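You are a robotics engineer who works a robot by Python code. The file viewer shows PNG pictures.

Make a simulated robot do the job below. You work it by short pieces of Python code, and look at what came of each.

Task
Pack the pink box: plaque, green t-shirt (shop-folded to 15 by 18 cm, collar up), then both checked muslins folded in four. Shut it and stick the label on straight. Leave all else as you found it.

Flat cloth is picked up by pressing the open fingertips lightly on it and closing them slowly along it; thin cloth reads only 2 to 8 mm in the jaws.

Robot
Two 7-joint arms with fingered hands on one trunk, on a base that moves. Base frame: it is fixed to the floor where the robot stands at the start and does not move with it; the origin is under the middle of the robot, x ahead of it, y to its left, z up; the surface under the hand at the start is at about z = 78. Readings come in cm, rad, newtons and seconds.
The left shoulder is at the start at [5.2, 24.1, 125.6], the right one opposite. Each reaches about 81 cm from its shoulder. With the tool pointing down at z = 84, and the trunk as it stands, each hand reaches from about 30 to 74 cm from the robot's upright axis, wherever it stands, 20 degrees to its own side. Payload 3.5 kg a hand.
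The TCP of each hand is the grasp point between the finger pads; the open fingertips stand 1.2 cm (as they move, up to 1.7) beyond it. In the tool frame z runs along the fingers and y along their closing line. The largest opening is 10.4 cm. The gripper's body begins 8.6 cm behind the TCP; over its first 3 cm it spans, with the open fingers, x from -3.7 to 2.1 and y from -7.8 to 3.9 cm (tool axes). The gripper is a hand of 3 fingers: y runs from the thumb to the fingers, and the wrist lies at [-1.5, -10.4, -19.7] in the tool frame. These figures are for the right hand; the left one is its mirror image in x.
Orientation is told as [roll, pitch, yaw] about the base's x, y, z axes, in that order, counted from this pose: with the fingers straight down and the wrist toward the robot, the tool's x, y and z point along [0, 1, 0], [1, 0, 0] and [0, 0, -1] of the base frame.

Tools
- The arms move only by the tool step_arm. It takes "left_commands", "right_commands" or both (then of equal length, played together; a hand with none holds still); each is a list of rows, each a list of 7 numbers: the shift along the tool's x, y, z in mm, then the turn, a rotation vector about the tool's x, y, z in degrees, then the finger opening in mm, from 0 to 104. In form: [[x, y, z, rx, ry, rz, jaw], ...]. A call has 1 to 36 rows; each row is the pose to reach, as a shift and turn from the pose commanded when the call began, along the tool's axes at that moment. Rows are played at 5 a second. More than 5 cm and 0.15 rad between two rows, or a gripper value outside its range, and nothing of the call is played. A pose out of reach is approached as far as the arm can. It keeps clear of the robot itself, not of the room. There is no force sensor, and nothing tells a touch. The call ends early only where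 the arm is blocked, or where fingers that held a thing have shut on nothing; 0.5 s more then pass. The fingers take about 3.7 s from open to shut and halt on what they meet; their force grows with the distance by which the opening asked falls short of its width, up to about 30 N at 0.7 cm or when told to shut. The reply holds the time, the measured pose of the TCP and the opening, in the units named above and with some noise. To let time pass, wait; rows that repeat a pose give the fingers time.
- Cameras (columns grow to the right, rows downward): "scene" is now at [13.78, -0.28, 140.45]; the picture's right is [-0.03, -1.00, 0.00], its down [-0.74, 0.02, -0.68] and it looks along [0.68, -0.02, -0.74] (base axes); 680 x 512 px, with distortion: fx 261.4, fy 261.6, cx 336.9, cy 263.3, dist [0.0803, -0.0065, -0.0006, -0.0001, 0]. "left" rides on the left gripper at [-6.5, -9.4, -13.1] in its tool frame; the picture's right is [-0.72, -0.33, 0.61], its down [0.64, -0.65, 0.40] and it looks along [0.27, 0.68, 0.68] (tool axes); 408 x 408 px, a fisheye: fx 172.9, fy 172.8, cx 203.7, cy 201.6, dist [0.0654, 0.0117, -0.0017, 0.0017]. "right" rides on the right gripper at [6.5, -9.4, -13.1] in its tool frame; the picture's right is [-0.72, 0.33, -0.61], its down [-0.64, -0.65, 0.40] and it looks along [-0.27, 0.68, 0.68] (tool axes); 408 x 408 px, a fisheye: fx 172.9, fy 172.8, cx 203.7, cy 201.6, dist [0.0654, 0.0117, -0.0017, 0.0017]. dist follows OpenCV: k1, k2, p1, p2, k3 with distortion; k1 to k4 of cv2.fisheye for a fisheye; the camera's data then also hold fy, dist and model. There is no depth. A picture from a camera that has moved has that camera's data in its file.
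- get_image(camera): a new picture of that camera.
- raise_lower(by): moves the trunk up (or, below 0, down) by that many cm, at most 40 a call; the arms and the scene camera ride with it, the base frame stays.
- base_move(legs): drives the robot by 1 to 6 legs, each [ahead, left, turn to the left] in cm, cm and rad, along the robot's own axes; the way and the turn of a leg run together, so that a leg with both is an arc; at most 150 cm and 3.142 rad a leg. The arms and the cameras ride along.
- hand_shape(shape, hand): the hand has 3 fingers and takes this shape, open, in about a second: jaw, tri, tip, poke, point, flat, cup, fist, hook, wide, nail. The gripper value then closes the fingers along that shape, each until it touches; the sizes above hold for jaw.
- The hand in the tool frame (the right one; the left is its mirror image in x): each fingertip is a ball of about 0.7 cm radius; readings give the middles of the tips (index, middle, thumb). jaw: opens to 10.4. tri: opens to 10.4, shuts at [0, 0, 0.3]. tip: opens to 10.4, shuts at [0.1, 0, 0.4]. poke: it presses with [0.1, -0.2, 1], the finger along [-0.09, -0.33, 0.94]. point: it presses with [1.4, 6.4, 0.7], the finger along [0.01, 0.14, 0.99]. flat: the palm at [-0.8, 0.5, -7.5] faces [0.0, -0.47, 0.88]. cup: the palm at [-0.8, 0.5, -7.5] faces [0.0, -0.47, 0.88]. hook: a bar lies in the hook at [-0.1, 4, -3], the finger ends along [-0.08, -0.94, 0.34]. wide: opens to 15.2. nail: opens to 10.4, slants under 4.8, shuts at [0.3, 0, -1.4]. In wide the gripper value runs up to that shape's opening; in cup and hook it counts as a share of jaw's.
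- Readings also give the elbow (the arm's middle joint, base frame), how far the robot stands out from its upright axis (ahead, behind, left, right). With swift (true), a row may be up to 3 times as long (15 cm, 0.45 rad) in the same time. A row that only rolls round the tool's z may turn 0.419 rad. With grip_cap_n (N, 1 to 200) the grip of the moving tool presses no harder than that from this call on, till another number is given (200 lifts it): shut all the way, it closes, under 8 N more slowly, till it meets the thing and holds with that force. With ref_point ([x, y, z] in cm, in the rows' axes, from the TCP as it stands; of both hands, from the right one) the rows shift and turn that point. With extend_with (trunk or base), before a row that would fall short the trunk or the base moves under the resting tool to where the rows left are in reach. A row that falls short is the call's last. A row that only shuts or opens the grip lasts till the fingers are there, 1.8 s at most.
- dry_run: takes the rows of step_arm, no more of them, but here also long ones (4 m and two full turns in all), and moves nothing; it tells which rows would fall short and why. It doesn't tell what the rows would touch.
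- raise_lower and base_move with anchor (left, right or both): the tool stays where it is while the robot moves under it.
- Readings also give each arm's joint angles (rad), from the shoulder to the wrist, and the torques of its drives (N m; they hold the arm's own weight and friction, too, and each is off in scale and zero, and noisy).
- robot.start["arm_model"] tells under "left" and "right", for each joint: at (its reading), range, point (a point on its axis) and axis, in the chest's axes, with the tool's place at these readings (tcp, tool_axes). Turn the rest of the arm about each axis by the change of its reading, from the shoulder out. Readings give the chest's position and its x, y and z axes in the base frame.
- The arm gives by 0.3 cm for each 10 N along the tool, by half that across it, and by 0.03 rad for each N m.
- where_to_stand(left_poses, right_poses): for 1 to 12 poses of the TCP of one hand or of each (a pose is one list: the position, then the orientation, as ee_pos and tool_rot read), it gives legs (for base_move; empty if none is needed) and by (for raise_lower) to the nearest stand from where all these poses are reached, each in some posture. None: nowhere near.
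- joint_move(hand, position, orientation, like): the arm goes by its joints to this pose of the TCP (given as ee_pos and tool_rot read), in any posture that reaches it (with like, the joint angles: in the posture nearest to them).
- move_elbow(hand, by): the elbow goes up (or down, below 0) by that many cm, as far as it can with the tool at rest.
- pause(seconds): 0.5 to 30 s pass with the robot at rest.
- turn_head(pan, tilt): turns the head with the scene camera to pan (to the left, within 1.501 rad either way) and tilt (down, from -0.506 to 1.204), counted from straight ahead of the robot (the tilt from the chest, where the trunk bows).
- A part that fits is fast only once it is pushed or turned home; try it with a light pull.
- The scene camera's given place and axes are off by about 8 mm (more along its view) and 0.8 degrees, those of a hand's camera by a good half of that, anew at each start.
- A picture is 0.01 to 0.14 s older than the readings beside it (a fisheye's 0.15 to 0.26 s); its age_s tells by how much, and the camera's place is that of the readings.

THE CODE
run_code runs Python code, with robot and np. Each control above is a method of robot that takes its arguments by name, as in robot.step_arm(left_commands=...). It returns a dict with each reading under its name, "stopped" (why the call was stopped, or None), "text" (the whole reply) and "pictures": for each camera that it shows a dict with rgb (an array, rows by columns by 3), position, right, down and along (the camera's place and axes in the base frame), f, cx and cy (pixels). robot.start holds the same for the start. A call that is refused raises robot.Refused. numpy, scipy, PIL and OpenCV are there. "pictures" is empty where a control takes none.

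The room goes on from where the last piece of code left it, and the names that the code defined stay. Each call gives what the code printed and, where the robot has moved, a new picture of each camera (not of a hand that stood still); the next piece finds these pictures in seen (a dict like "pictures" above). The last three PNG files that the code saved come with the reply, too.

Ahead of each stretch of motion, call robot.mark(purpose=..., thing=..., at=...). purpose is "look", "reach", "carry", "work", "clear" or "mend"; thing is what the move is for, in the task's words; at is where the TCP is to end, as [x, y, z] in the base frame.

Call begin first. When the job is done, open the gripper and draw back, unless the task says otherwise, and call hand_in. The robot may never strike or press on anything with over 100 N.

Request:
begin()

```text
The code runs in /workdir/runs/start0.
clock: 0.0
left_ee_pos: [35.87, 19.83, 93.32]
left_tool_rot: [0.002, 0.0, 0.0]
left_finger_gap: 10.37
left_shape: jaw
left_fingertips: [[-0.56, 5.84, 0.25], [1.1, 5.88, 0.37], [0.06, -5.88, 0.18]]
left_joint angles: [0.005, 0.276, -0.257, 2.496, 0.026, -1.726, 0.377]
left_joint torques: [4.23, 1.43, 1.25, 3.98, -0.19, 0.51, 0.01]
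left_elbow: [5.5, 31.5, 96.3]
right_ee_pos: [44.88, -23.01, 99.78]
right_tool_rot: [0.0, 0.0, 0.0]
right_finger_gap: 10.36
right_shape: jaw
right_fingertips: [[0.62, 5.86, 0.33], [-1.04, 5.83, 0.31], [0.0, -5.93, 0.2]]
right_joint angles: [0.559, 0.703, -0.464, 2.267, 0.518, -1.71, 0.754]
right_joint torques: [6.37, 3.66, 4.63, 3.25, -0.34, 0.29, 0.09]
right_elbow: [18.3, -42.6, 105.5]
trunk travel left (down, up): [-35.2, 40.2]
robot x, y, heading: [0.07, -0.04, -0.001]
stands out: [52.0, 24.0, 38.0, 50.0]
chest position: [3.22, -0.0, 125.8]
chest axes: [[0.996, 0.0, -0.0895], [0.0, 1.0, 0.0], [0.0895, 0.0, 0.996]]
head pan, tilt: [-0.033, 0.829]
at 0 s; pictures: scene, right, left
```

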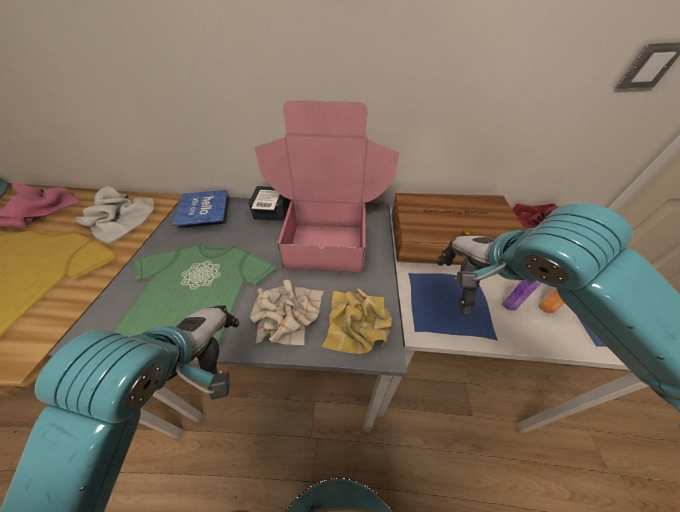

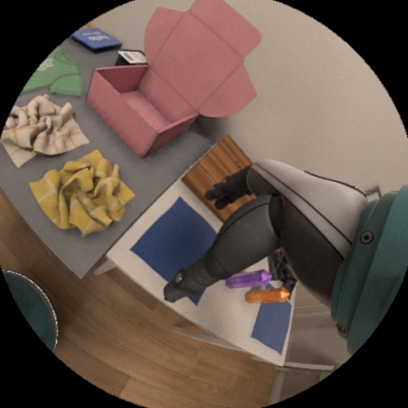

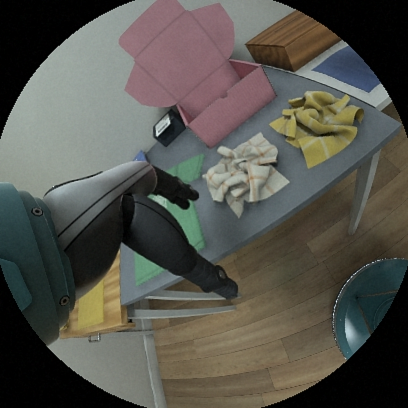

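```python
import cv2, time
from PIL import Image
print(robot.start.keys())
print(robot.start['text'][:3000])
print(robot.start['arm_model'])
for k,p in robot.start['pictures'].items():
    print(k,{a:b for a,b in p.items() if a!='rgb'})
def save(img,name,crop=None,s=1):
    a=img
    if crop: a=a[crop[1]:crop[3],crop[0]:crop[2]]
    a=cv2.resize(a,None,fx=s,fy=s,interpolation=cv2.INTER_CUBIC)
    Image.fromarray(a).save(name)
sc=robot.start['pictures']['scene']
save(sc['rgb'],'a.png',(100,80,420,390),4)
print([m for m in dir(robot) if not m.startswith('_')])
```

```text
dict_keys(['stopped', 'text', 'clock', 'left_ee_pos', 'left_tool_rot', 'left_finger_gap', 'left_shape', 'left_fingertips', 'left_joint angles', 'left_joint torques', 'left_elbow', 'right_ee_pos', 'right_tool_rot', 'right_finger_gap', 'right_shape', 'right_fingertips', 'right_joint angles', 'right_joint torques', 'right_elbow', 'trunk travel left (down, up)', 'robot x, y, heading', 'stands out', 'chest position', 'chest axes', 'head pan, tilt', 'pictures', 'arm_model'])
clock: 0.0
left_ee_pos: [35.87, 19.83, 93.32]
left_tool_rot: [0.002, 0.0, 0.0]
left_finger_gap: 10.37
left_shape: jaw
left_fingertips: [[-0.56, 5.84, 0.25], [1.1, 5.88, 0.37], [0.06, -5.88, 0.18]]
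left_joint angles: [0.005, 0.276, -0.257, 2.496, 0.026, -1.726, 0.377]
left_joint torques: [4.23, 1.43, 1.25, 3.98, -0.19, 0.51, 0.01]
left_elbow: [5.5, 31.5, 96.3]
right_ee_pos: [44.88, -23.01, 99.78]
right_tool_rot: [0.0, 0.0, 0.0]
right_finger_gap: 10.36
right_shape: jaw
right_fingertips: [[0.62, 5.86, 0.33], [-1.04, 5.83, 0.31], [0.0, -5.93, 0.2]]
right_joint angles: [0.559, 0.703, -0.464, 2.267, 0.518, -1.71, 0.754]
right_joint torques: [6.37, 3.66, 4.63, 3.25, -0.34, 0.29, 0.09]
right_elbow: [18.3, -42.6, 105.5]
trunk travel left (down, up): [-35.2, 40.2]
robot x, y, heading: [0.07, -0.04, -0.001]
stands out: [52.0, 24.0, 38.0, 50.0]
chest position: [3.22, -0.0, 125.8]
chest axes: [[0.996, 0.0, -0.0895], [0.0, 1.0, 0.0], [0.0895, 0.0, 0.996]]
head pan, tilt: [-0.033, 0.829]
{'left': {'at': [0.00506, 0.27506, -0.25726, 2.49547, 0.02531, -1.72543, 0.37629], 'range': [[-1.15192, 2.96706], [-0.40143, 2.56563], [-2.56563, 2.56563], [0.03491, 2.51327], [-2.86234, 2.86234], [-2.00713, 2.00713], [-3.00197, 3.00197]], 'point': [[2.0, 17.35, 0.0], [2.0, 24.05, 0.0], [2.04, 26.51, -8.71], [4.93, 31.54, -29.21], [12.31, 28.2, -24.52], [23.26, 21.31, -10.71], [26.95, 21.31, -14.79]], 'axis': [[0.0, -1.0, 0.0], [1.0, 0.0, 0.0051], [-0.0049, -0.2716, 0.9624], [-0.253, -0.9307, -0.264], [-0.5786, 0.3643, -0.7297], [-0.2726, -0.9296, -0.2479], [-0.6704, -0.0013, 0.742]], 'slides': [False, False, False, False, False, False, False], 'tcp': [35.42, 19.83, -29.43], 'tool_axes': [[-0.0001, 1.0, 0.0017], [0.996, -0.0001, 0.0889], [0.0889, 0.0017, -0.996]]}, 'right': {'at': [0.55781, 0.70389, -0.46496, 2.26648, 0.51836, -1.71112, 0.75328], 'range': [[-1.15192, 2.96706], [-0.40143, 2.56563], [-2.56563, 2.56563], [0.03491, 2.51327], [-2.86234, 2.86234], [-2.00713, 2.00713], [-3.00197, 3.00197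]], 'point': [[2.0, -17.35, 0.0], [2.0, -24.05, 0.0], [5.65, -29.91, -5.85], [16.79, -42.59, -18.85], [23.29, -37.36, -14.62], [31.65, -24.54, -3.47], [35.34, -24.53, -7.55]], 'axis': [[0.0, -1.0, 0.0], [-0.8484, 0.0, -0.5293], [0.4035, -0.6472, -0.6467], [0.0742, -0.6814, 0.7282], [0.4415, 0.6772, 0.5887], [0.5075, -0.7295, 0.4586], [0.6709, 0.0005, -0.7415]], 'slides': [False, False, False, False, False, False, False], 'tcp': [43.82, -23.01, -22.18], 'tool_axes': [[-0.0004, 1.0, 0.0004], [0.996, 0.0004, 0.0896], [0.0896, 0.0004, -0.996]]}}
scene {'position': array([ 13.78,  -0.28, 140.45]), 'right': array([-0.0337, -0.9994,  0.    ]), 'down': array([-0.7365,  0.0248, -0.676 ]), 'along': array([ 0.6756, -0.0228, -0.7369]), 'f': 261.4, 'cx': 336.9, 'cy': 263.3, 'fy': 261.6, 'dist': array([ 0.0803, -0.0065, -0.0006, -0.0001,  0.    ]), 'model': 'radial', 'age_s': 0.04}
right {'position': array([ 35.49, -16.57, 112.98]), 'right': array([ 0.3259, -0.7193,  0.6135]), 'down': array([-0.6525, -0.6407, -0.4047]), 'along': array([ 0.6842, -0.2684, -0.6781]), 'f': 172.9, 'cx': 203.7, 'cy': 201.6, 'fy': 172.8, 'dist': array([ 0.0654,  0.0117, -0.0017,  0.0017]), 'model': 'fisheye', 'age_s': 0.22}
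left {'position': array([ 26.56,  13.23, 106.42]), 'right': array([-0.3264, -0.7183, -0.6144]), 'down': array([-0.6527,  0.6415, -0.4031]), 'along': array([ 0.6838,  0.2694, -0.6782]), 'f': 172.9, 'cx': 203.7, 'cy': 201.6, 'fy': 172.8, 'dist': array([ 0.0654,  0.0117, -0.0017,  0.0017]), 'model': 'fisheye', 'age_s': 0.216}
['Refused', 'start']
at 0 s; pictures: a.png
```

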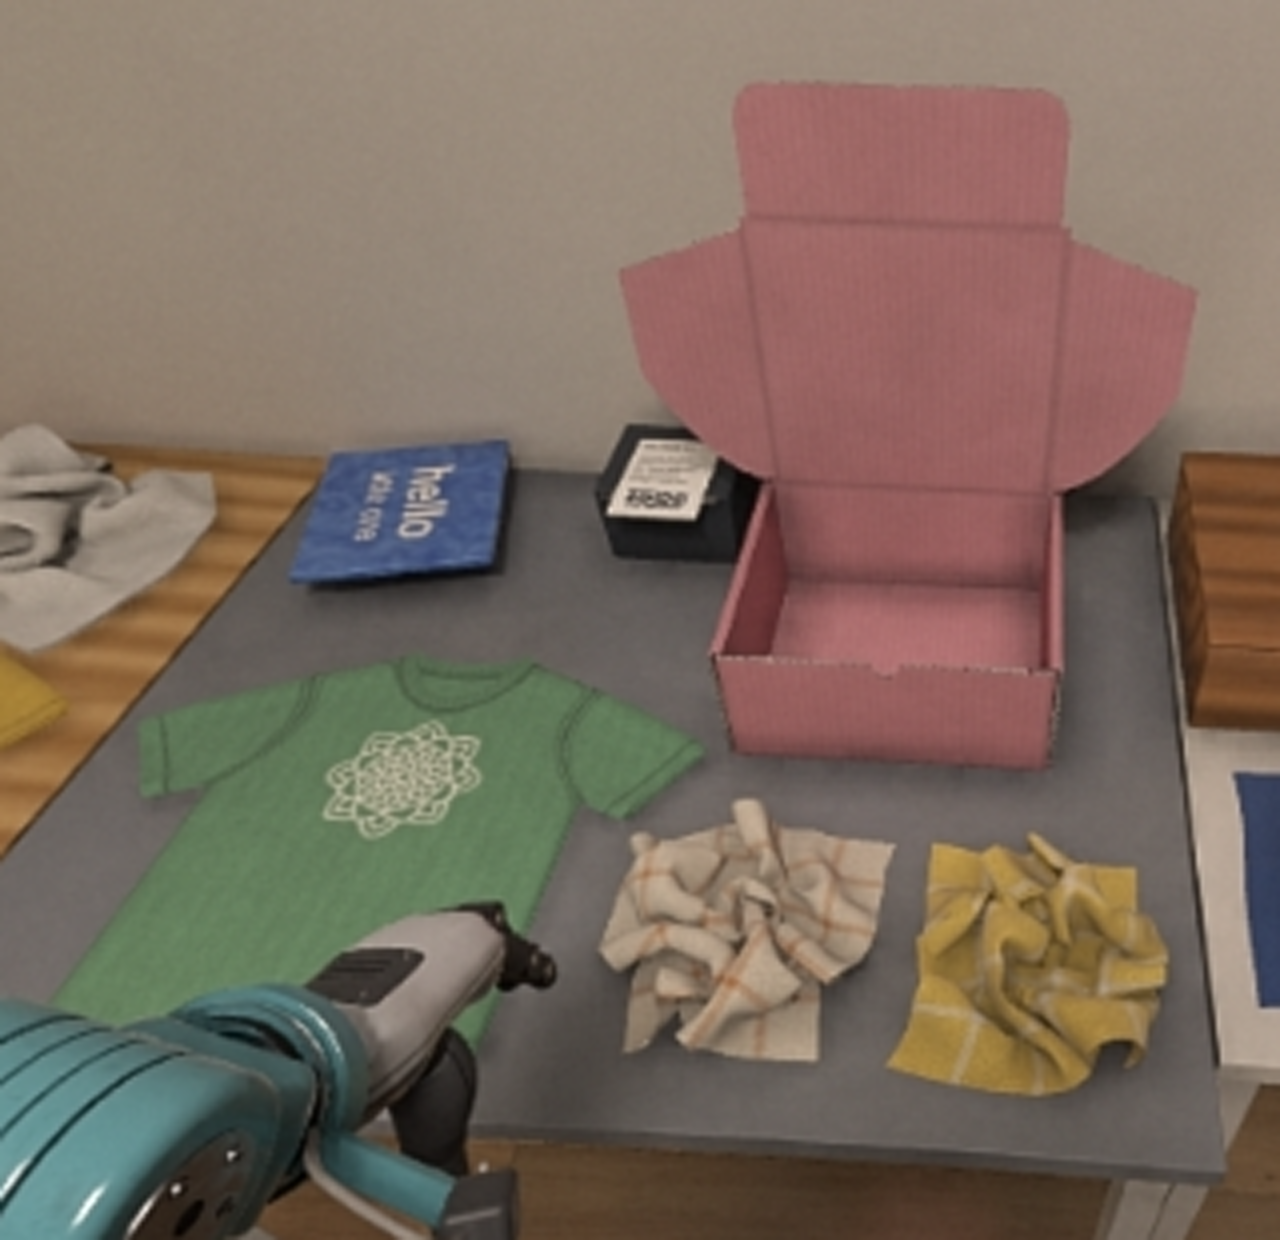

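```python
lib='''
import cv2, numpy as np
from PIL import Image
from scipy.spatial.transform import Rotation as Rot
def save(img,name,crop=None,s=1):
    a=img
    if crop: a=a[crop[1]:crop[3],crop[0]:crop[2]]
    if s!=1: a=cv2.resize(a,None,fx=s,fy=s,interpolation=cv2.INTER_CUBIC)
    Image.fromarray(a).save(name)
def camR(p):
    R=np.array([p['right'],p['down'],p['along']],float).T
    u,s,vt=np.linalg.svd(R); return u@vt
def camK(p): return np.array([[p['f'],0,p['cx']],[0,p.get('fy',p['f']),p['cy']],[0,0,1.]])
def ray(p,uv):
    uv=np.array(uv,float).reshape(-1,1,2)
    if p['model']=='fisheye':
        d=np.array(p['dist'],float)
        x=(uv[:,0,0]-p['cx'])/p['f']; y=(uv[:,0,1]-p['cy'])/p['fy']
        rd=np.hypot(x,y)+1e-12; th=rd.copy()
        for i in range(20):
            th=th-(th*(1+d[0]*th**2+d[1]*th**4+d[2]*th**6+d[3]*th**8)-rd)/(1+3*d[0]*th**2+5*d[1]*th**4+7*d[2]*th**6+9*d[3]*th**8)
        v=np.c_[np.sin(th)*x/rd,np.sin(th)*y/rd,np.cos(th)]
    else:
        n=cv2.undistortPointsIter(uv,camK(p),np.array(p['dist'],float),None,None,(3,50,1e-9)).reshape(-1,2)
        v=np.c_[n,np.ones(len(n))]; v/=np.linalg.norm(v,axis=1)[:,None]
    return v@camR(p).T
def onz(p,uv,z):
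    d=ray(p,uv); o=np.array(p['position'],float)
    t=(z-o[2])/d[:,2]
    r=o+d*t[:,None]
    return r[0] if np.ndim(uv)==1 else r
def proj(p,P):
    P=np.array(P,float); one=P.ndim==1
    c=(P.reshape(-1,3)-np.array(p['position']))@camR(p)
    d=np.array(p['dist'],float)
    if p['model']=='fisheye':
        r=np.hypot(c[:,0],c[:,1])+1e-12; th=np.arctan2(r,c[:,2])
        td=th*(1+d[0]*th**2+d[1]*th**4+d[2]*th**6+d[3]*th**8)
        x=td*c[:,0]/r; y=td*c[:,1]/r
    else:
        zz=np.maximum(c[:,2],1e-3); a=c[:,0]/zz; b=c[:,1]/zz; r2=np.minimum(a*a+b*b,5)
        k=1+d[0]*r2+d[1]*r2**2+d[4]*r2**3
        x=a*k+2*d[2]*a*b+d[3]*(r2+2*a*a); y=b*k+d[2]*(r2+2*b*b)+2*d[3]*a*b
    o=np.c_[x*p['f']+p['cx'],y*p['fy']+p['cy']]
    return o[0] if one else o
def tri(obs):
    A=np.zeros((3,3)); b=np.zeros(3); L=[]
    for p,uv in obs:
        d=ray(p,uv)[0]; M=np.eye(3)-np.outer(d,d); o=np.array(p['position'],float)
        A+=M; b+=M@o; L.append((M,o))
    X=np.linalg.solve(A,b)
    return X,[float(np.linalg.norm(M@(X-o))) for M,o in L]
def topview(p,z,xr,yr,s=10,name=None,grid=5,marks=()):
    xs=xr[1]-(np.arange(int((xr[1]-xr[0])*s))+.5)/s; ys=yr[1]-(np.arange(int((yr[1]-yr[0])*s))+.5)/s
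    X,Y=np.meshgrid(xs,ys,indexing='ij')
    uv=proj(p,np.c_[X.ravel(),Y.ravel(),np.full(X.size,z)]).reshape(X.shape+(2,)).astype(np.float32)
    im=cv2.remap(p['rgb'],uv[...,0],uv[...,1],cv2.INTER_CUBIC)
    if grid:
        ov=im.copy()
        for x in np.arange(np.ceil(xr[0]/grid)*grid,xr[1],grid):
            r=int((xr[1]-x)*s); cv2.line(ov,(0,r),(im.shape[1],r),(0,255,255),1)
        for y in np.arange(np.ceil(yr[0]/grid)*grid,yr[1],grid):
            c=int((yr[1]-y)*s); cv2.line(ov,(c,0),(c,im.shape[0]),(0,255,255),1)
        im=cv2.addWeighted(im,.8,ov,.2,0)
        for x in np.arange(np.ceil(xr[0]/grid)*grid,xr[1],grid):
            cv2.putText(im,'%g'%x,(2,int((xr[1]-x)*s)-2),0,.45,(255,255,0),1)
        for y in np.arange(np.ceil(yr[0]/grid)*grid,yr[1],grid):
            cv2.putText(im,'%g'%y,(int((yr[1]-y)*s)+2,12),0,.45,(255,255,0),1)
    for m in marks:
        cv2.circle(im,(int((yr[1]-m[1])*s),int((xr[1]-m[0])*s)),4,(255,0,0),1)
    if name: Image.fromarray(im).save(name)
    return im
'''
open('lib.py','w').write(lib); exec(lib)
P0=robot.start['pictures']
topview(P0['scene'],78,(25,105),(-30,85),11,'a.png')
save(P0['right']['rgb'],'b.png',None,3)
save(P0['left']['rgb'],'c.png',None,3)
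```

```text
at 0 s; pictures: a.png, b.png, c.png
```

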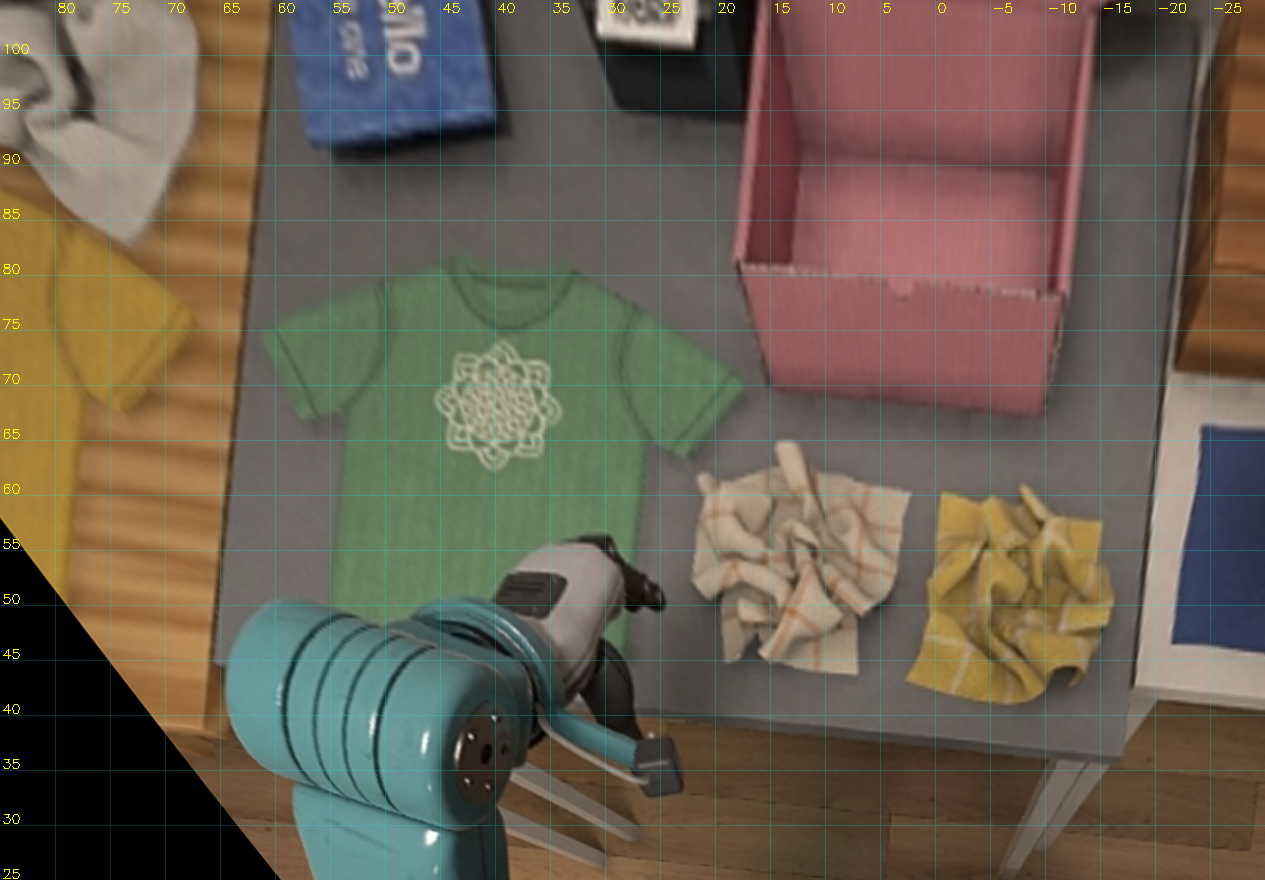

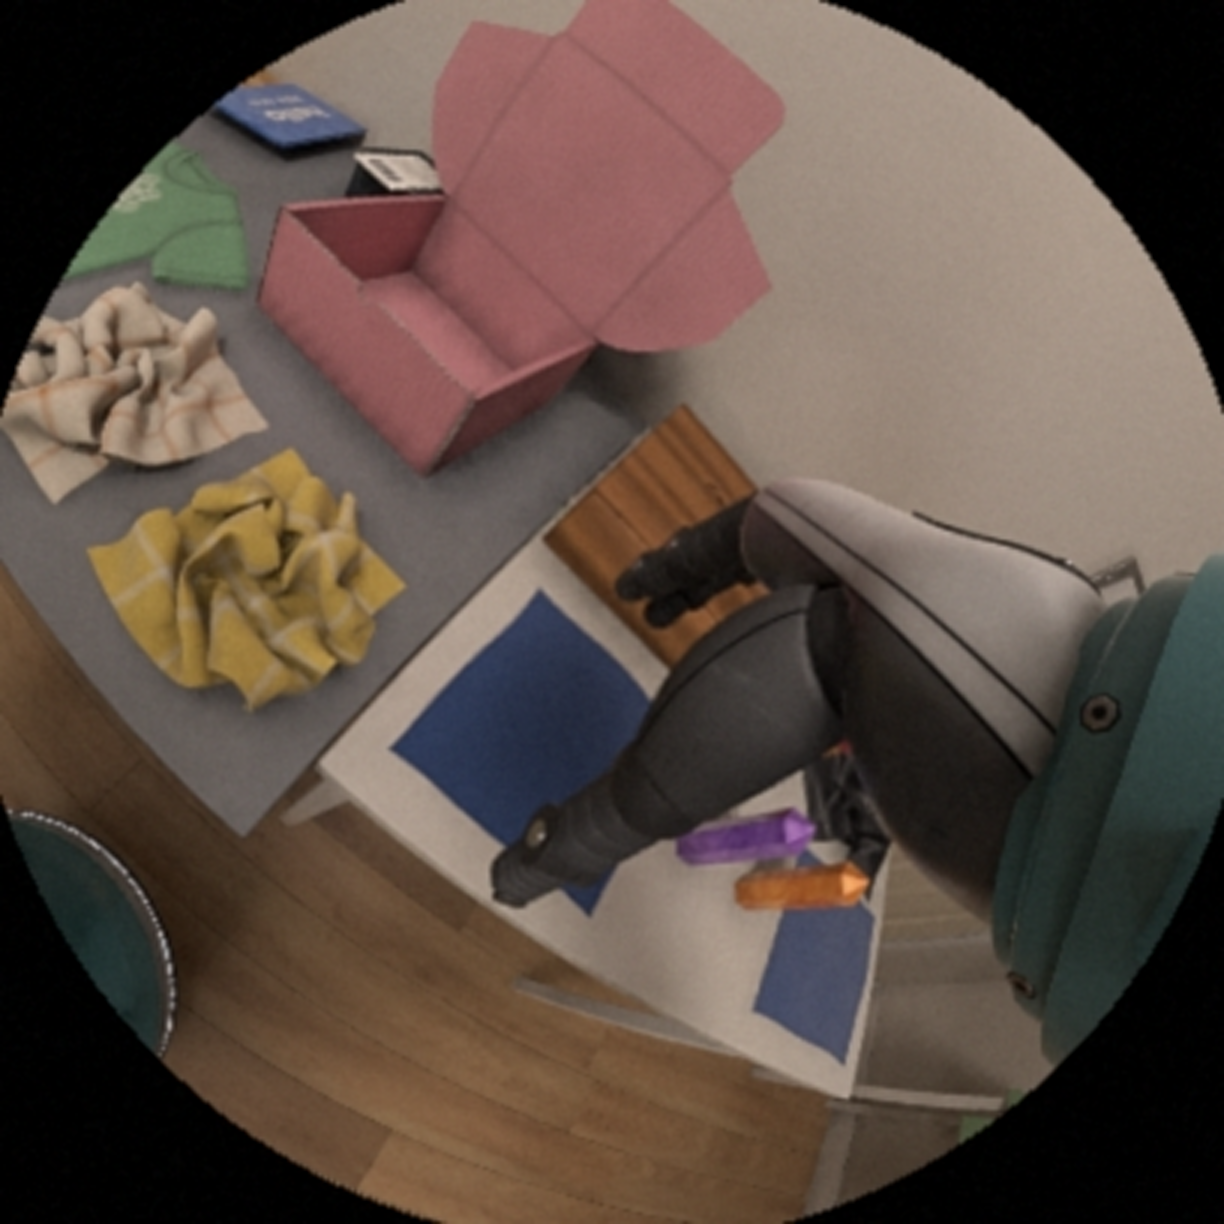

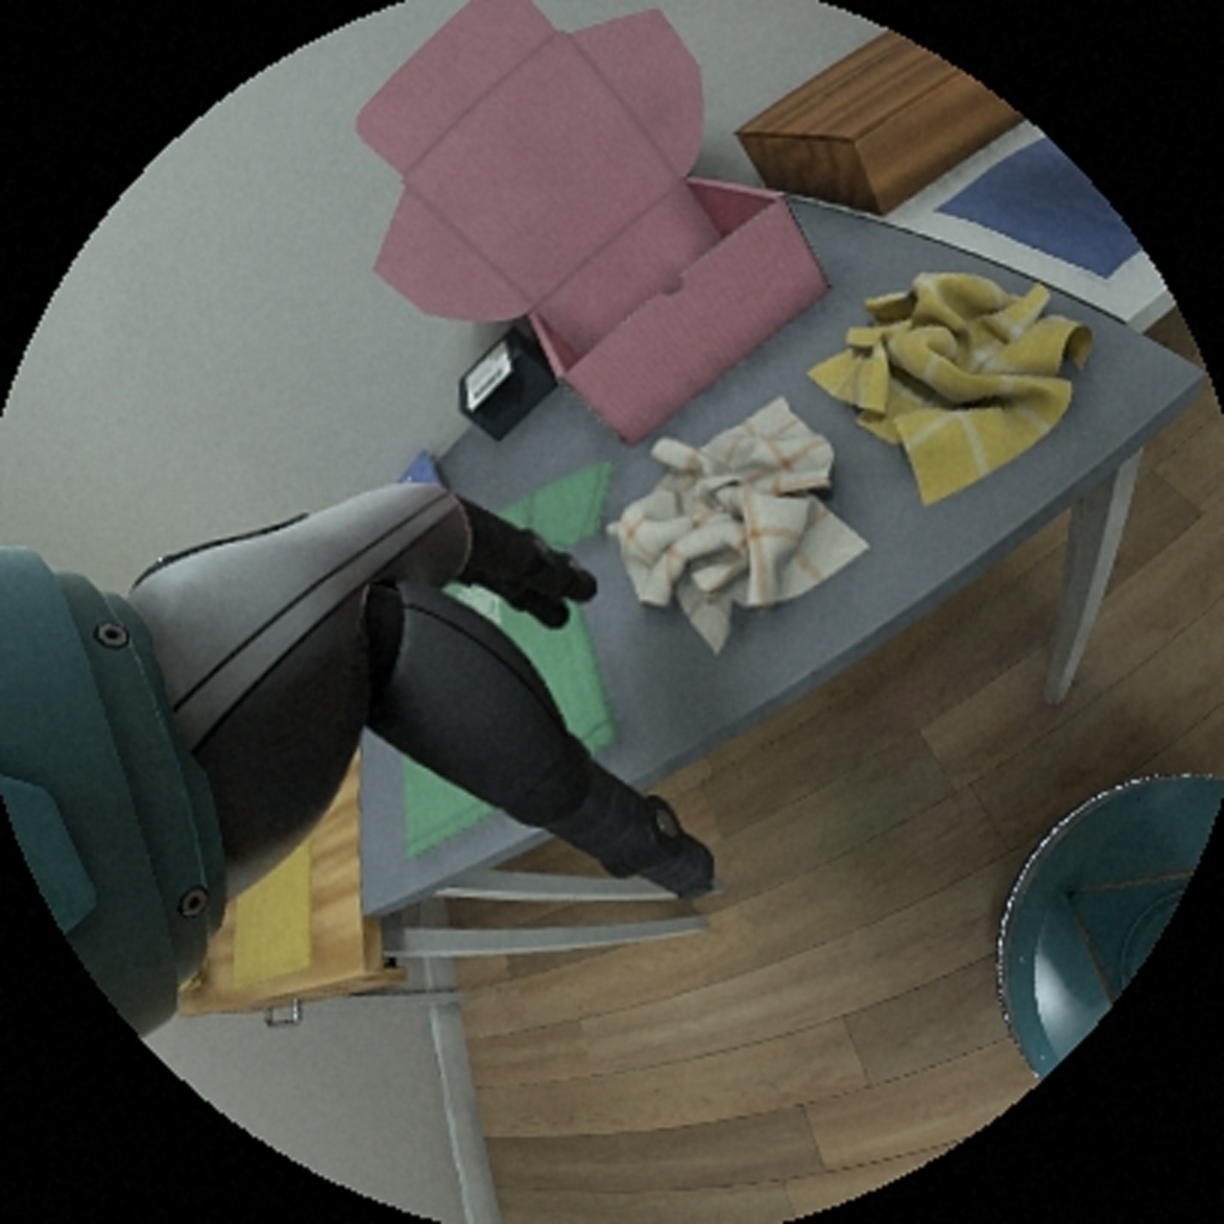

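```python
def e2u(X,crop=(0,0),s=1): return ((np.array(X,float)+.5)/s-.5+np.array(crop[:2]))
F={'fbr':((1046,768),(425,476),(829,288)),'fbl':((733,751),(259,301),(631,444)),'ftr':((1060,673),(473,397),(783,196)),
'ftl':((713,654),(284,207),(561,378)),'hl':((773,481),(447,197),(531,312)),'hr':((1060,492),(594,340),(686,177)),
'll':((743,218),(565,33),(402,181)),'lr':((1066,228),(730,180),(562,30)),'wl':((620,270),(472,21),(375,269)),'wr':((1198,292),(771,287),(658,9)),
'tab':((1224,1168),(244,837),(1204,372)),'y1':((888,1066),(88,550),(925,505)),'w1':((895,845),(268,428),(781,396)),'w2':((818,1061),(55,503),(870,546)),
'sleeve':((706,752),(247,289),(612,461))}
for k,(a,b,c) in F.items():
    o=[(P0['scene'],e2u(a,(100,80),4)),(P0['right'],e2u(b,s=3)),(P0['left'],e2u(c,s=3))]
    X,r=tri(o); X2,r2=tri(o[1:])
    print(k,X.round(1),np.round(r,2),'| hands only',X2.round(1),np.round(r2,2))
save(P0['scene']['rgb'],'a.png',(165,170,305,240),9)
save(P0['right']['rgb'],'b.png',(55,15,165,85),11)
save(P0['left']['rgb'],'c.png',(125,90,205,170),11)
```

```text
fbr [67.1 -9.3 78.2] [0.43 0.22 0.23] | hands only [67.2 -9.  78.2] [0.01 0.01]
fbl [69.1 14.9 78.8] [0.1  0.04 0.07] | hands only [69.1 15.  78.8] [0.03 0.03]
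ftr [67.  -9.3 88.4] [0.68 0.42 0.31] | hands only [66.9 -8.9 88.4] [0.06 0.06]
ftl [69.4 15.1 88.6] [0.32 0.18 0.17] | hands only [69.3 15.2 88.6] [0.03 0.03]
hl [90.5 12.6 88.8] [0.57 0.34 0.31] | hands only [90.3 12.9 88.8] [0.13 0.13]
hr [ 88.4 -11.4  88.6] [0.82 0.57 0.29] | hands only [ 87.8 -10.9  88.7] [0.07 0.07]
ll [ 91.3  11.8 109.6] [0.34 0.36 0.37] | hands only [ 91.   11.9 109.5] [0.31 0.31]
lr [ 88.8 -10.4 109.5] [0.6  0.55 0.39] | hands only [ 87.8 -10.  109.3] [0.27 0.27]
wl [ 91.4  21.1 105.6] [0.57 0.48 0.45] | hands only [ 90.2  20.8 105.5] [0.23 0.23]
wr [ 88.3 -20.1 105.3] [0.65 0.61 0.4 ] | hands only [ 87.5 -19.5 105.3] [0.35 0.35]
tab [ 36.7 -16.7  77.4] [0.49 0.34 0.36] | hands only [ 36.7 -16.3  77.6] [0.21 0.21]
y1 [43.3  2.9 78.1] [0.44 0.15 0.39] | hands only [43.4  3.2 78.1] [0.19 0.19]
w1 [60.   2.6 78.2] [0.46 0.21 0.35] | hands only [60.   2.9 78.1] [0.16 0.16]
w2 [43.8  7.3 78.2] [0.39 0.1  0.33] | hands only [43.9  7.5 78.2] [0.13 0.13]
sleeve [69.5 17.3 78.5] [0.24 0.02 0.26] | hands only [69.7 17.5 78.3] [0.11 0.11]
at 0 s; pictures: a.png, b.png, c.png
```

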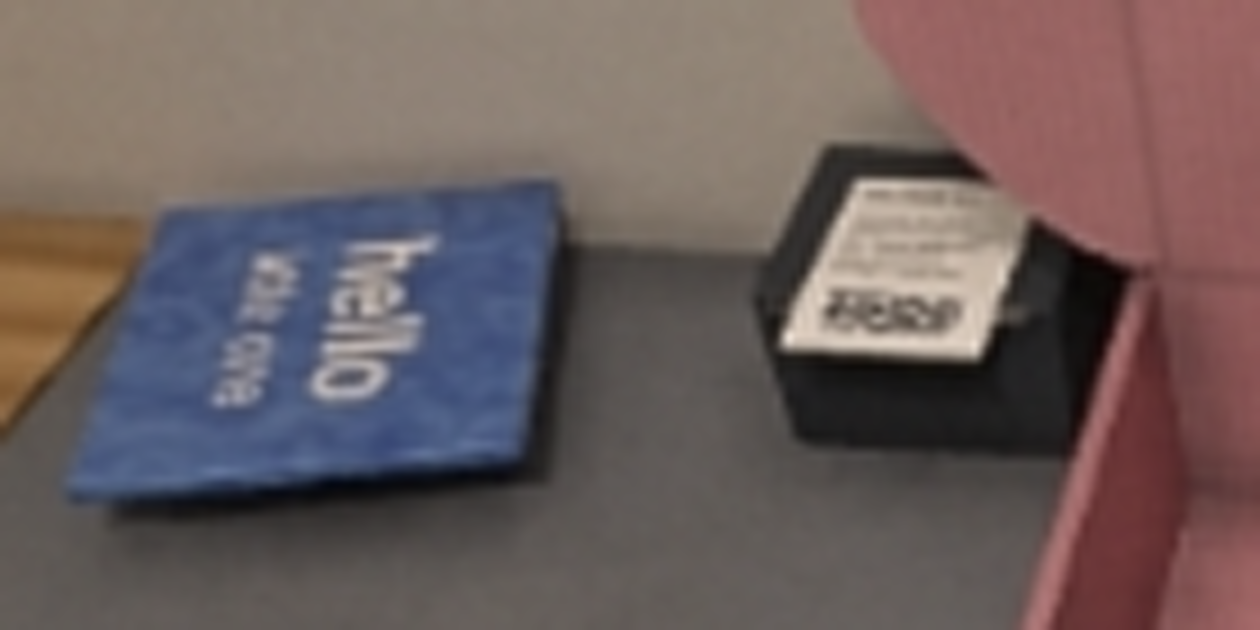

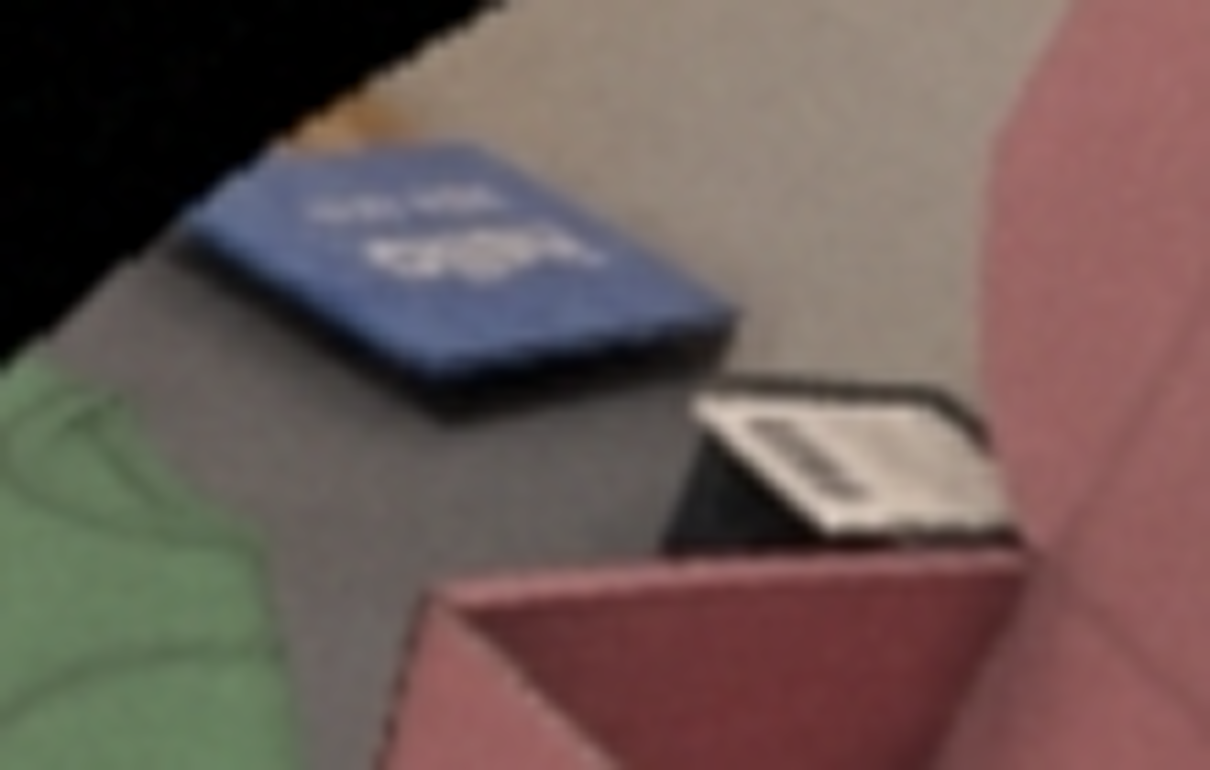

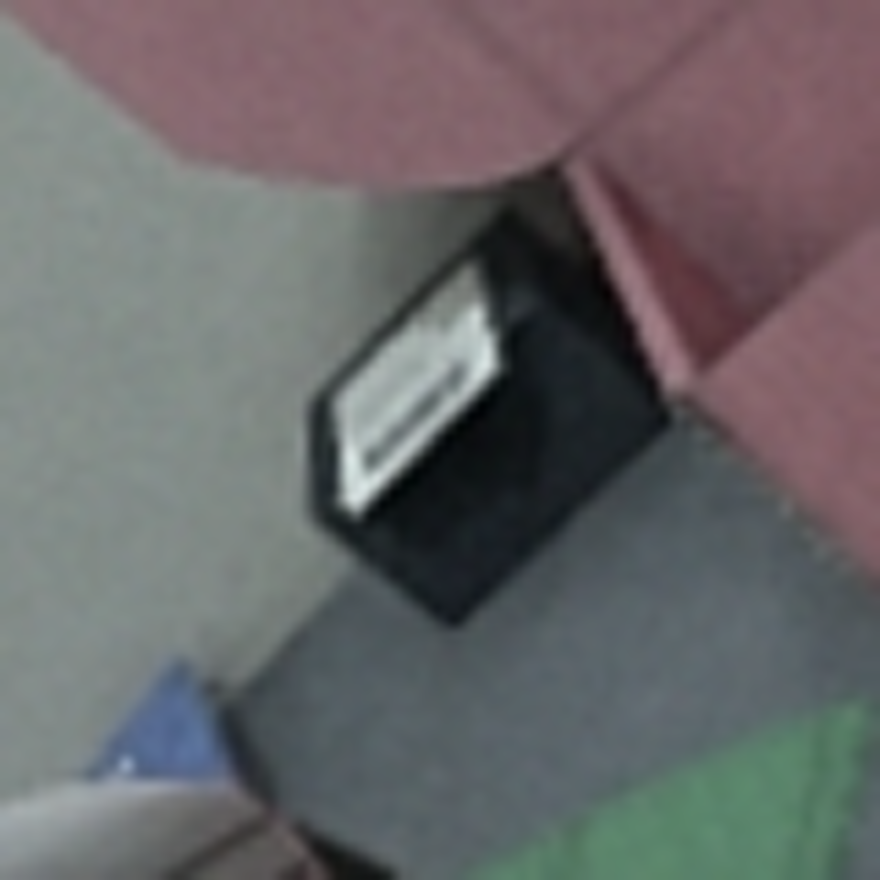

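```python
S=lambda X:(P0['scene'],e2u(X,(165,170),9)); Rr=lambda X:(P0['right'],e2u(X,(55,15),11)); Lf=lambda X:(P0['left'],e2u(X,(125,90),11))
G={'pFL':[S((68,495)),Rr((185,213))],'pFR':[S((522,455)),Rr((425,372))],'pBR':[S((558,182)),Rr((737,310)),Lf((183,660))],'pBL':[S((163,211)),Rr((470,143))],
'standFR':[S((548,484)),Rr((450,420))],
'lFL':[S((780,347)),Rr((692,398)),Lf((352,516))],'lFR':[S((981,361)),Rr((826,532)),Lf((503,365))],'lBL':[S((855,179)),Rr((925,402)),Lf((330,410))],
'dFLb':[S((797,437)),Lf((455,628))],'dFLt':[S((755,300)),Lf((312,512))],'dBLt':[S((828,146)),Lf((312,408)),Rr((940,385))]}
for k,o in G.items():
    X,r=tri(o); print(k,X.round(1),np.round(r,2))
for z in (80,81,82):
    print(z,[onz(*S(x),z).round(1) for x in ((68,495),(522,455),(558,182),(163,211))])
topview(P0['scene'],78.2,(30,125),(-30,85),10,'a.png')
save(P0['scene']['rgb'],'b.png',(0,150,680,512),2)
```

```text
pFL [92.7 57.  77.9] [0.33 0.33]
pFR [89.5 37.6 81.3] [0.35 0.35]
pBR [108.4  40.7  81.6] [0.44 0.33 0.32]
pBL [106.5  56.7  81.5] [0.28 0.28]
standFR [91.1 37.7 79.1] [0.02 0.02]
lFL [90.3 26.8 85.9] [0.25 0.19 0.25]
lFR [89.5 19.3 85.7] [0.34 0.23 0.12]
lBL [102.2  26.2  85.7] [0.52 0.3  0.34]
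dFLb [95.8 29.  77.7] [0.06 0.06]
dFLt [94.1 28.4 85.6] [0.03 0.03]
dBLt [104.3  27.3  85.8] [0.39 0.37 0.3 ]
80 [array([89.5, 55. , 80. ]), array([91.8, 38.6, 80. ]), array([111.7,  41.9,  80. ]), array([109.3,  58.2,  80. ])]
81 [array([88.3, 54. , 81. ]), array([90.5, 37.9, 81. ]), array([110.1,  41.2,  81. ]), array([107.8,  57.2,  81. ])]
82 [array([87. , 53.1, 82. ]), array([89.2, 37.3, 82. ]), array([108.5,  40.5,  82. ]), array([106.2,  56.3,  82. ])]
at 0 s; pictures: a.png, b.png
```

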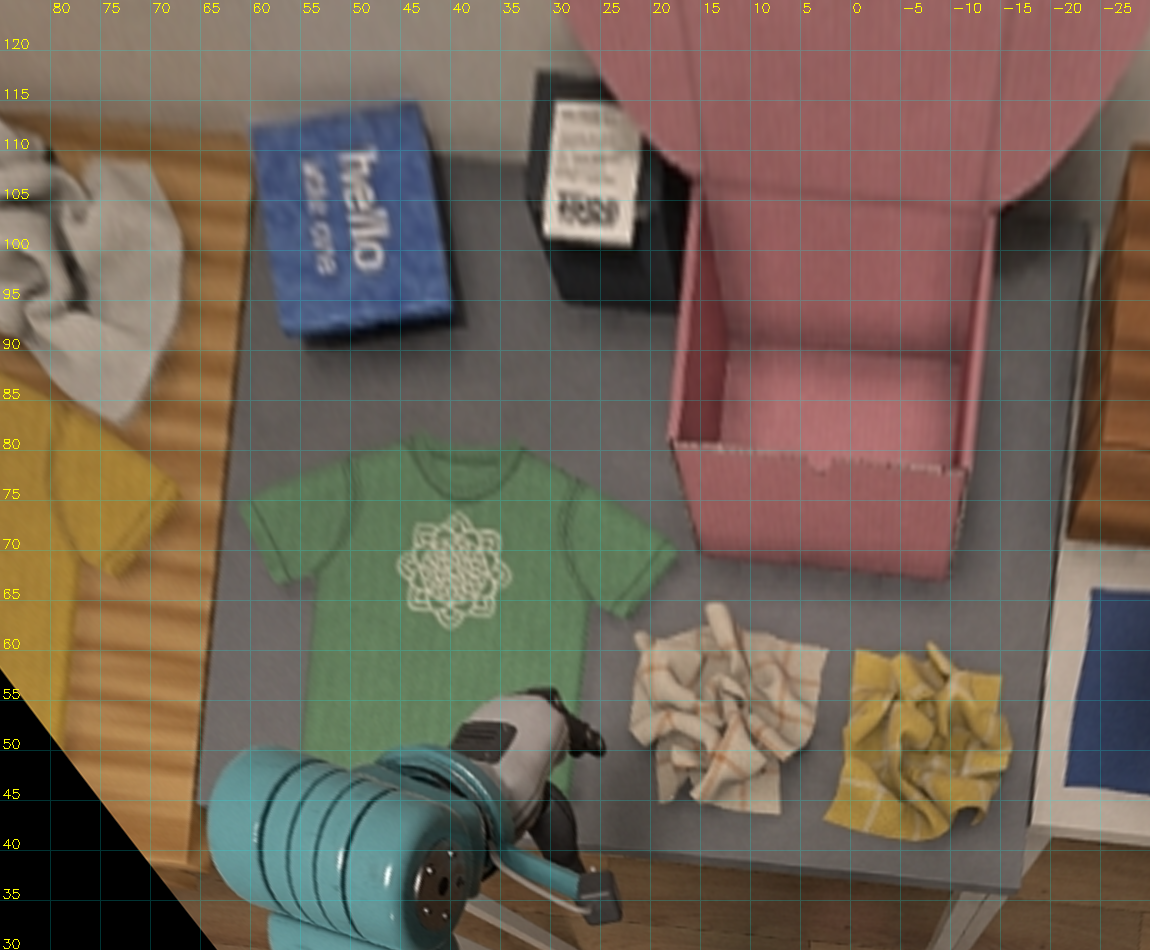

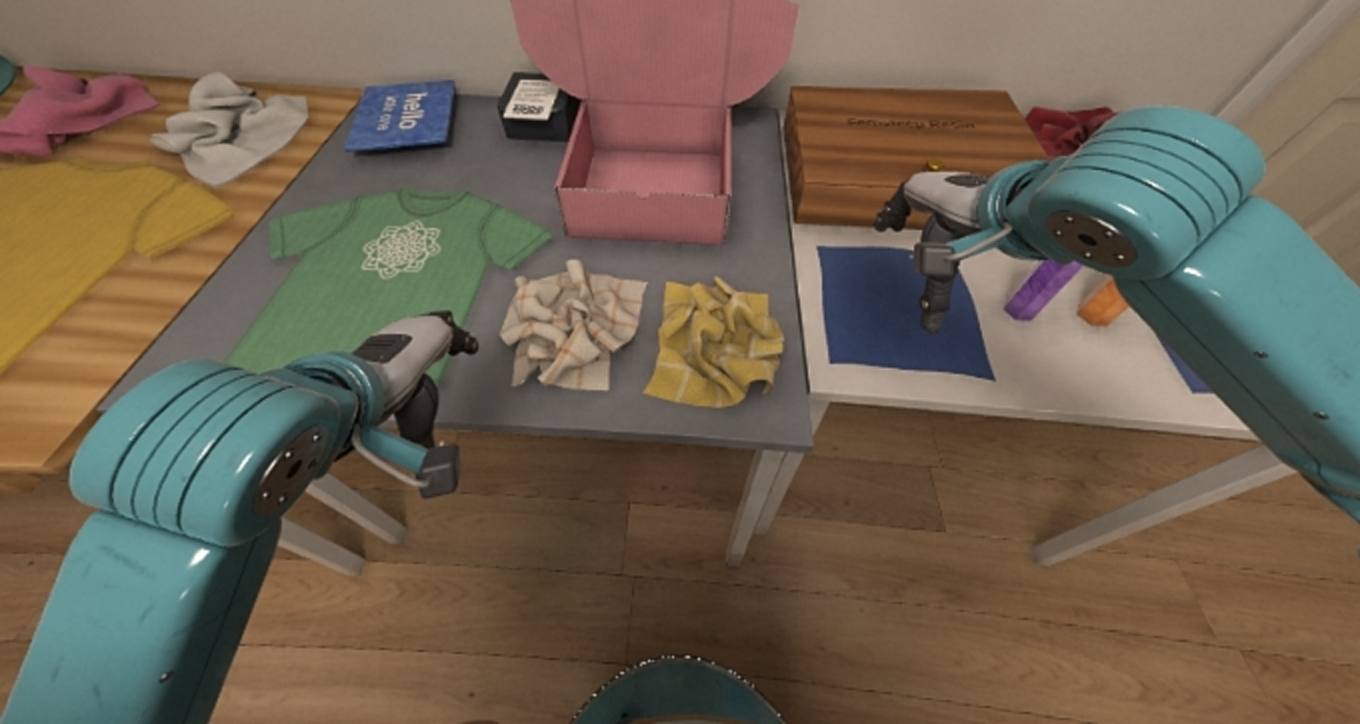

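```python
lib2='''
from scipy.spatial.transform import Slerp
from scipy.optimize import least_squares
R0=np.array([[0,1,0],[1,0,0],[0,0,-1.]]).T
def rpy2R(r): return Rot.from_euler('xyz',r).as_matrix()@R0
def R2rpy(R): return Rot.from_matrix(R@R0.T).as_euler('xyz')
def rz(a): return Rot.from_euler('z',a,degrees=True).as_matrix()
def ry(a): return Rot.from_euler('y',a,degrees=True).as_matrix()
def rx(a): return Rot.from_euler('x',a,degrees=True).as_matrix()
def ori(yaw,pitch=0,roll=0):
    # yaw of the thumb->fingers line; pitch>0: fingers point ahead (toward the finger side); roll>0: fingers point to the left
    return rz(yaw)@ry(-pitch)@rx(roll)@R0
AM=robot.start['arm_model']
def fk(h,q,full=False):
    m=AM[h]; R=np.eye(3); t=np.zeros(3); pts=[];ax=[]
    for i in range(7):
        p=R@np.array(m['point'][i])+t; a=R@np.array(m['axis'][i]); a/=np.linalg.norm(a)
        pts.append(p); ax.append(a)
        Q=Rot.from_rotvec(a*(q[i]-m['at'][i])).as_matrix()
        R=Q@R; t=Q@(t-p)+p
    P=R@np.array(m['tcp'])+t; T=R@np.array(m['tool_axes']).T
    return (P,T,np.array(pts),np.array(ax)) if full else (P,T)
def chest_at(x,y,hd):
    Rb=rz(np.degrees(hd)); return np.array([x,y,0])+Rb@np.array([3.15,0.04,125.8]), Rb@np.array([[0.996,0,-0.0895],[0,1,0],[0.0895,0,0.996]]).T
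def ik(h,P,R,ch,q0=None,n=12,seed=0):
    c,C=ch; p=C.T@(np.array(P)-c); T=C.T@R
    rg=np.array(AM[h]['range']); lo,hi=rg[:,0]+.04,rg[:,1]-.04
    rs=np.random.RandomState(seed); out=[]
    mid=np.array([.6,.6,-.3,1.5,0,0,0]); w=np.array([.5,.7,.7,.3,.4,.3,.3])
    starts=[np.clip(q0,lo+1e-3,hi-1e-3)] if q0 is not None else [lo+(hi-lo)*rs.rand(7) for _ in range(n)]
    for s in starts:
        ref=mid if q0 is None else np.array(q0)
        def f(q):
            a,B=fk(h,q); return np.r_[(a-p),20*Rot.from_matrix(B@T.T).as_rotvec(),.08*w*(q-ref)]
        r=least_squares(f,s,bounds=(lo,hi),max_nfev=60)
        out.append((round(float(np.linalg.norm(r.fun[:6])),2),float(r.cost),r.x))
    out.sort(key=lambda o:o[1]); return out
TO=np.array([36.7,-16.5,0]); TY=-5.3
def W(u,v,z=0): return TO+rz(TY)@np.array([u,v,z],float)
def Tf(P): return (np.array(P,float)-TO)@rz(TY)
'''
open('lib2.py','w').write(lib2); exec(lib2)
np.set_printoptions(suppress=True,precision=2,linewidth=160)
for h in ('left','right'):
    P,T,pts,ax=fk(h,AM[h]['at'],True); print(h,((pts-P)@T).round(1)[4:],(ax@T)[4:])
for k,p in dict(pFL=(87.7,53.5,81.5),pFR=(89.8,37.6,81.5),pBR=(109.3,40.8,81.5),fbr=(67.1,-9.1,78),fbl=(69.3,15.1,78),hl=(90.4,12.8,88),lab=(90,23,85.8)).items(): print(k,Tf(p))
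t0=time.time()
b=W(-22,52); ch=chest_at(b[0],b[1],np.radians(TY))
for h in ('left','right'):
    for nm,R in (('palm up',ori(8+180,-55)),('thumb under',ori(8,45))):
        o=ik(h,[89.5,45.7,81],R,ch,n=6); print(h,nm,[(a,q.round(2)) for a,_,q in o[:2]])
print(time.time()-t0)
save(P0['scene']['rgb'],'a.png',(0,170,160,390),5)
```

```text
left [[  8.4 -22.6  -6.9]
 [  1.5 -10.4 -19.7]
 [  1.5  -7.1 -15.3]] [[ 0.36 -0.64  0.68]
 [-0.93 -0.29  0.22]
 [ 0.   -0.6  -0.8 ]]
right [[-14.3 -19.8  -9.4]
 [ -1.5 -10.4 -19.7]
 [ -1.5  -7.1 -15.3]] [[ 0.68  0.49 -0.55]
 [-0.73  0.55 -0.41]
 [-0.    0.6   0.8 ]]
pFL [44.32 74.41 81.5 ]
pFR [47.88 58.77 81.5 ]
pBR [67.   63.76 81.5 ]
fbr [29.59 10.18 78.  ]
fbl [29.54 34.48 78.  ]
hl [50.76 34.14 88.  ]
lab [49.42 44.25 85.8 ]
left palm up [(2.12, array([ 1.14, -0.15, -0.64,  0.2 ,  0.32, -0.9 , -2.55])), (2.12, array([ 1.17, -0.12, -1.1 ,  0.2 ,  0.75, -0.87, -2.5 ]))]
left thumb under [(0.2, array([ 0.88, -0.14, -0.98,  0.2 , -1.42, -0.74,  2.39])), (0.2, array([ 0.91, -0.13, -1.36,  0.2 , -1.05, -0.77,  2.41]))]
right palm up [(9.89, array([ 1.17, -0.36, -1.57,  0.34,  1.05, -0.69, -2.56])), (9.89, array([ 1.17, -0.36, -1.57,  0.34,  1.05, -0.69, -2.56]))]
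right thumb under [(7.35, array([ 0.98, -0.36, -1.57,  0.27, -1.01, -0.51,  2.32])), (7.35, array([ 0.98, -0.36, -1.57,  0.27, -1.01, -0.51,  2.32]))]
1.5050628185272217
at 0 s; pictures: a.png
```

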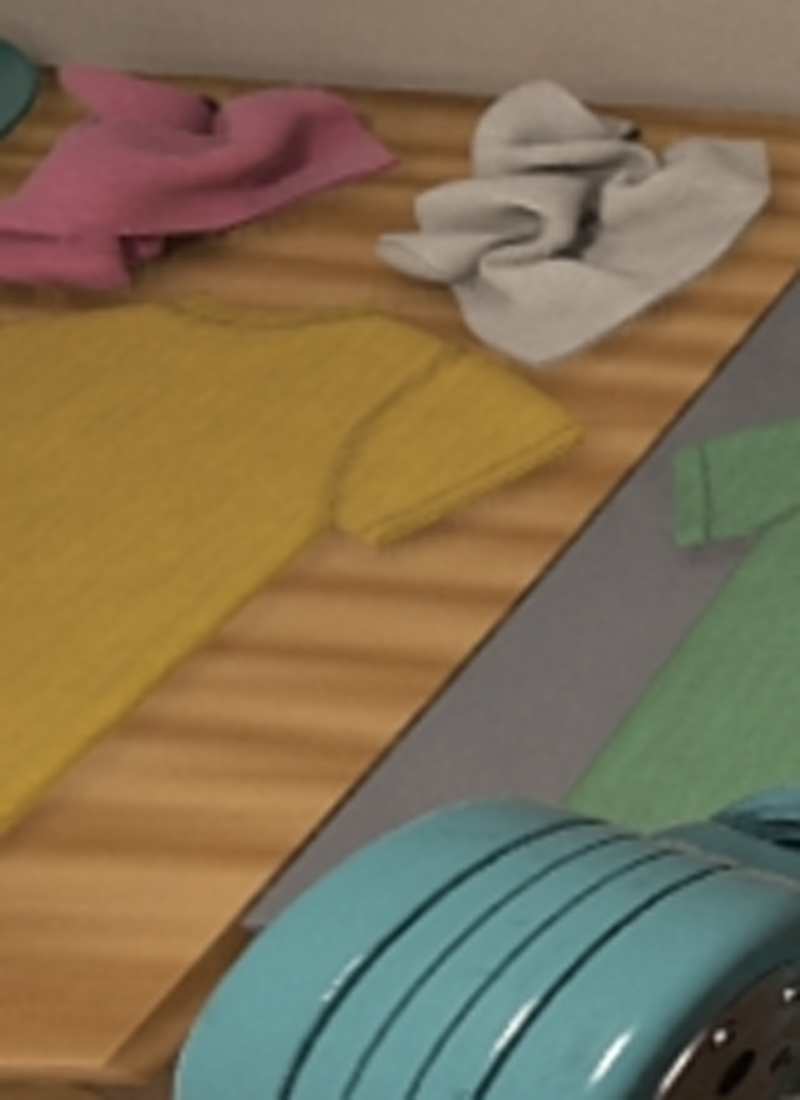

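```python
def pose(P,R): return [float(x) for x in np.r_[P,R2rpy(R)]]
for nm,R in (('palm up',ori(188,-55)),('thumb under',ori(8,45)),('down',ori(8))):
    for h in ('left','right'):
        try:
            r=robot.where_to_stand(**{h+'_poses':[pose([89.5,45.7,81],R)]}); print(nm,h,r['text'][:400])
        except robot.Refused as e: print(e)
r=robot.where_to_stand(left_poses=[pose([98,56,81],ori(8))],right_poses=[pose([100,38,81],ori(8))]); print(r['text'])
```

```text
palm up left legs: [[30.0, 15.0, 0.0]]
by: -10.0
palm up right legs: [[22.5, 30.0, 0.0], [0.0, 0.0, 0.524]]
by: -20.0
thumb under left legs: [[7.5, 7.5, 0.0]]
by: -30.0
thumb under right legs: [[22.5, 30.0, 0.0], [0.0, 0.0, 0.262]]
by: -20.0
down left legs: [[30.0, 15.0, 0.0]]
by: -10.0
down right legs: [[30.0, 37.5, 0.0], [0.0, 0.0, 0.262]]
by: -10.0
legs: None
by: None
at 0 s; pictures: scene
```

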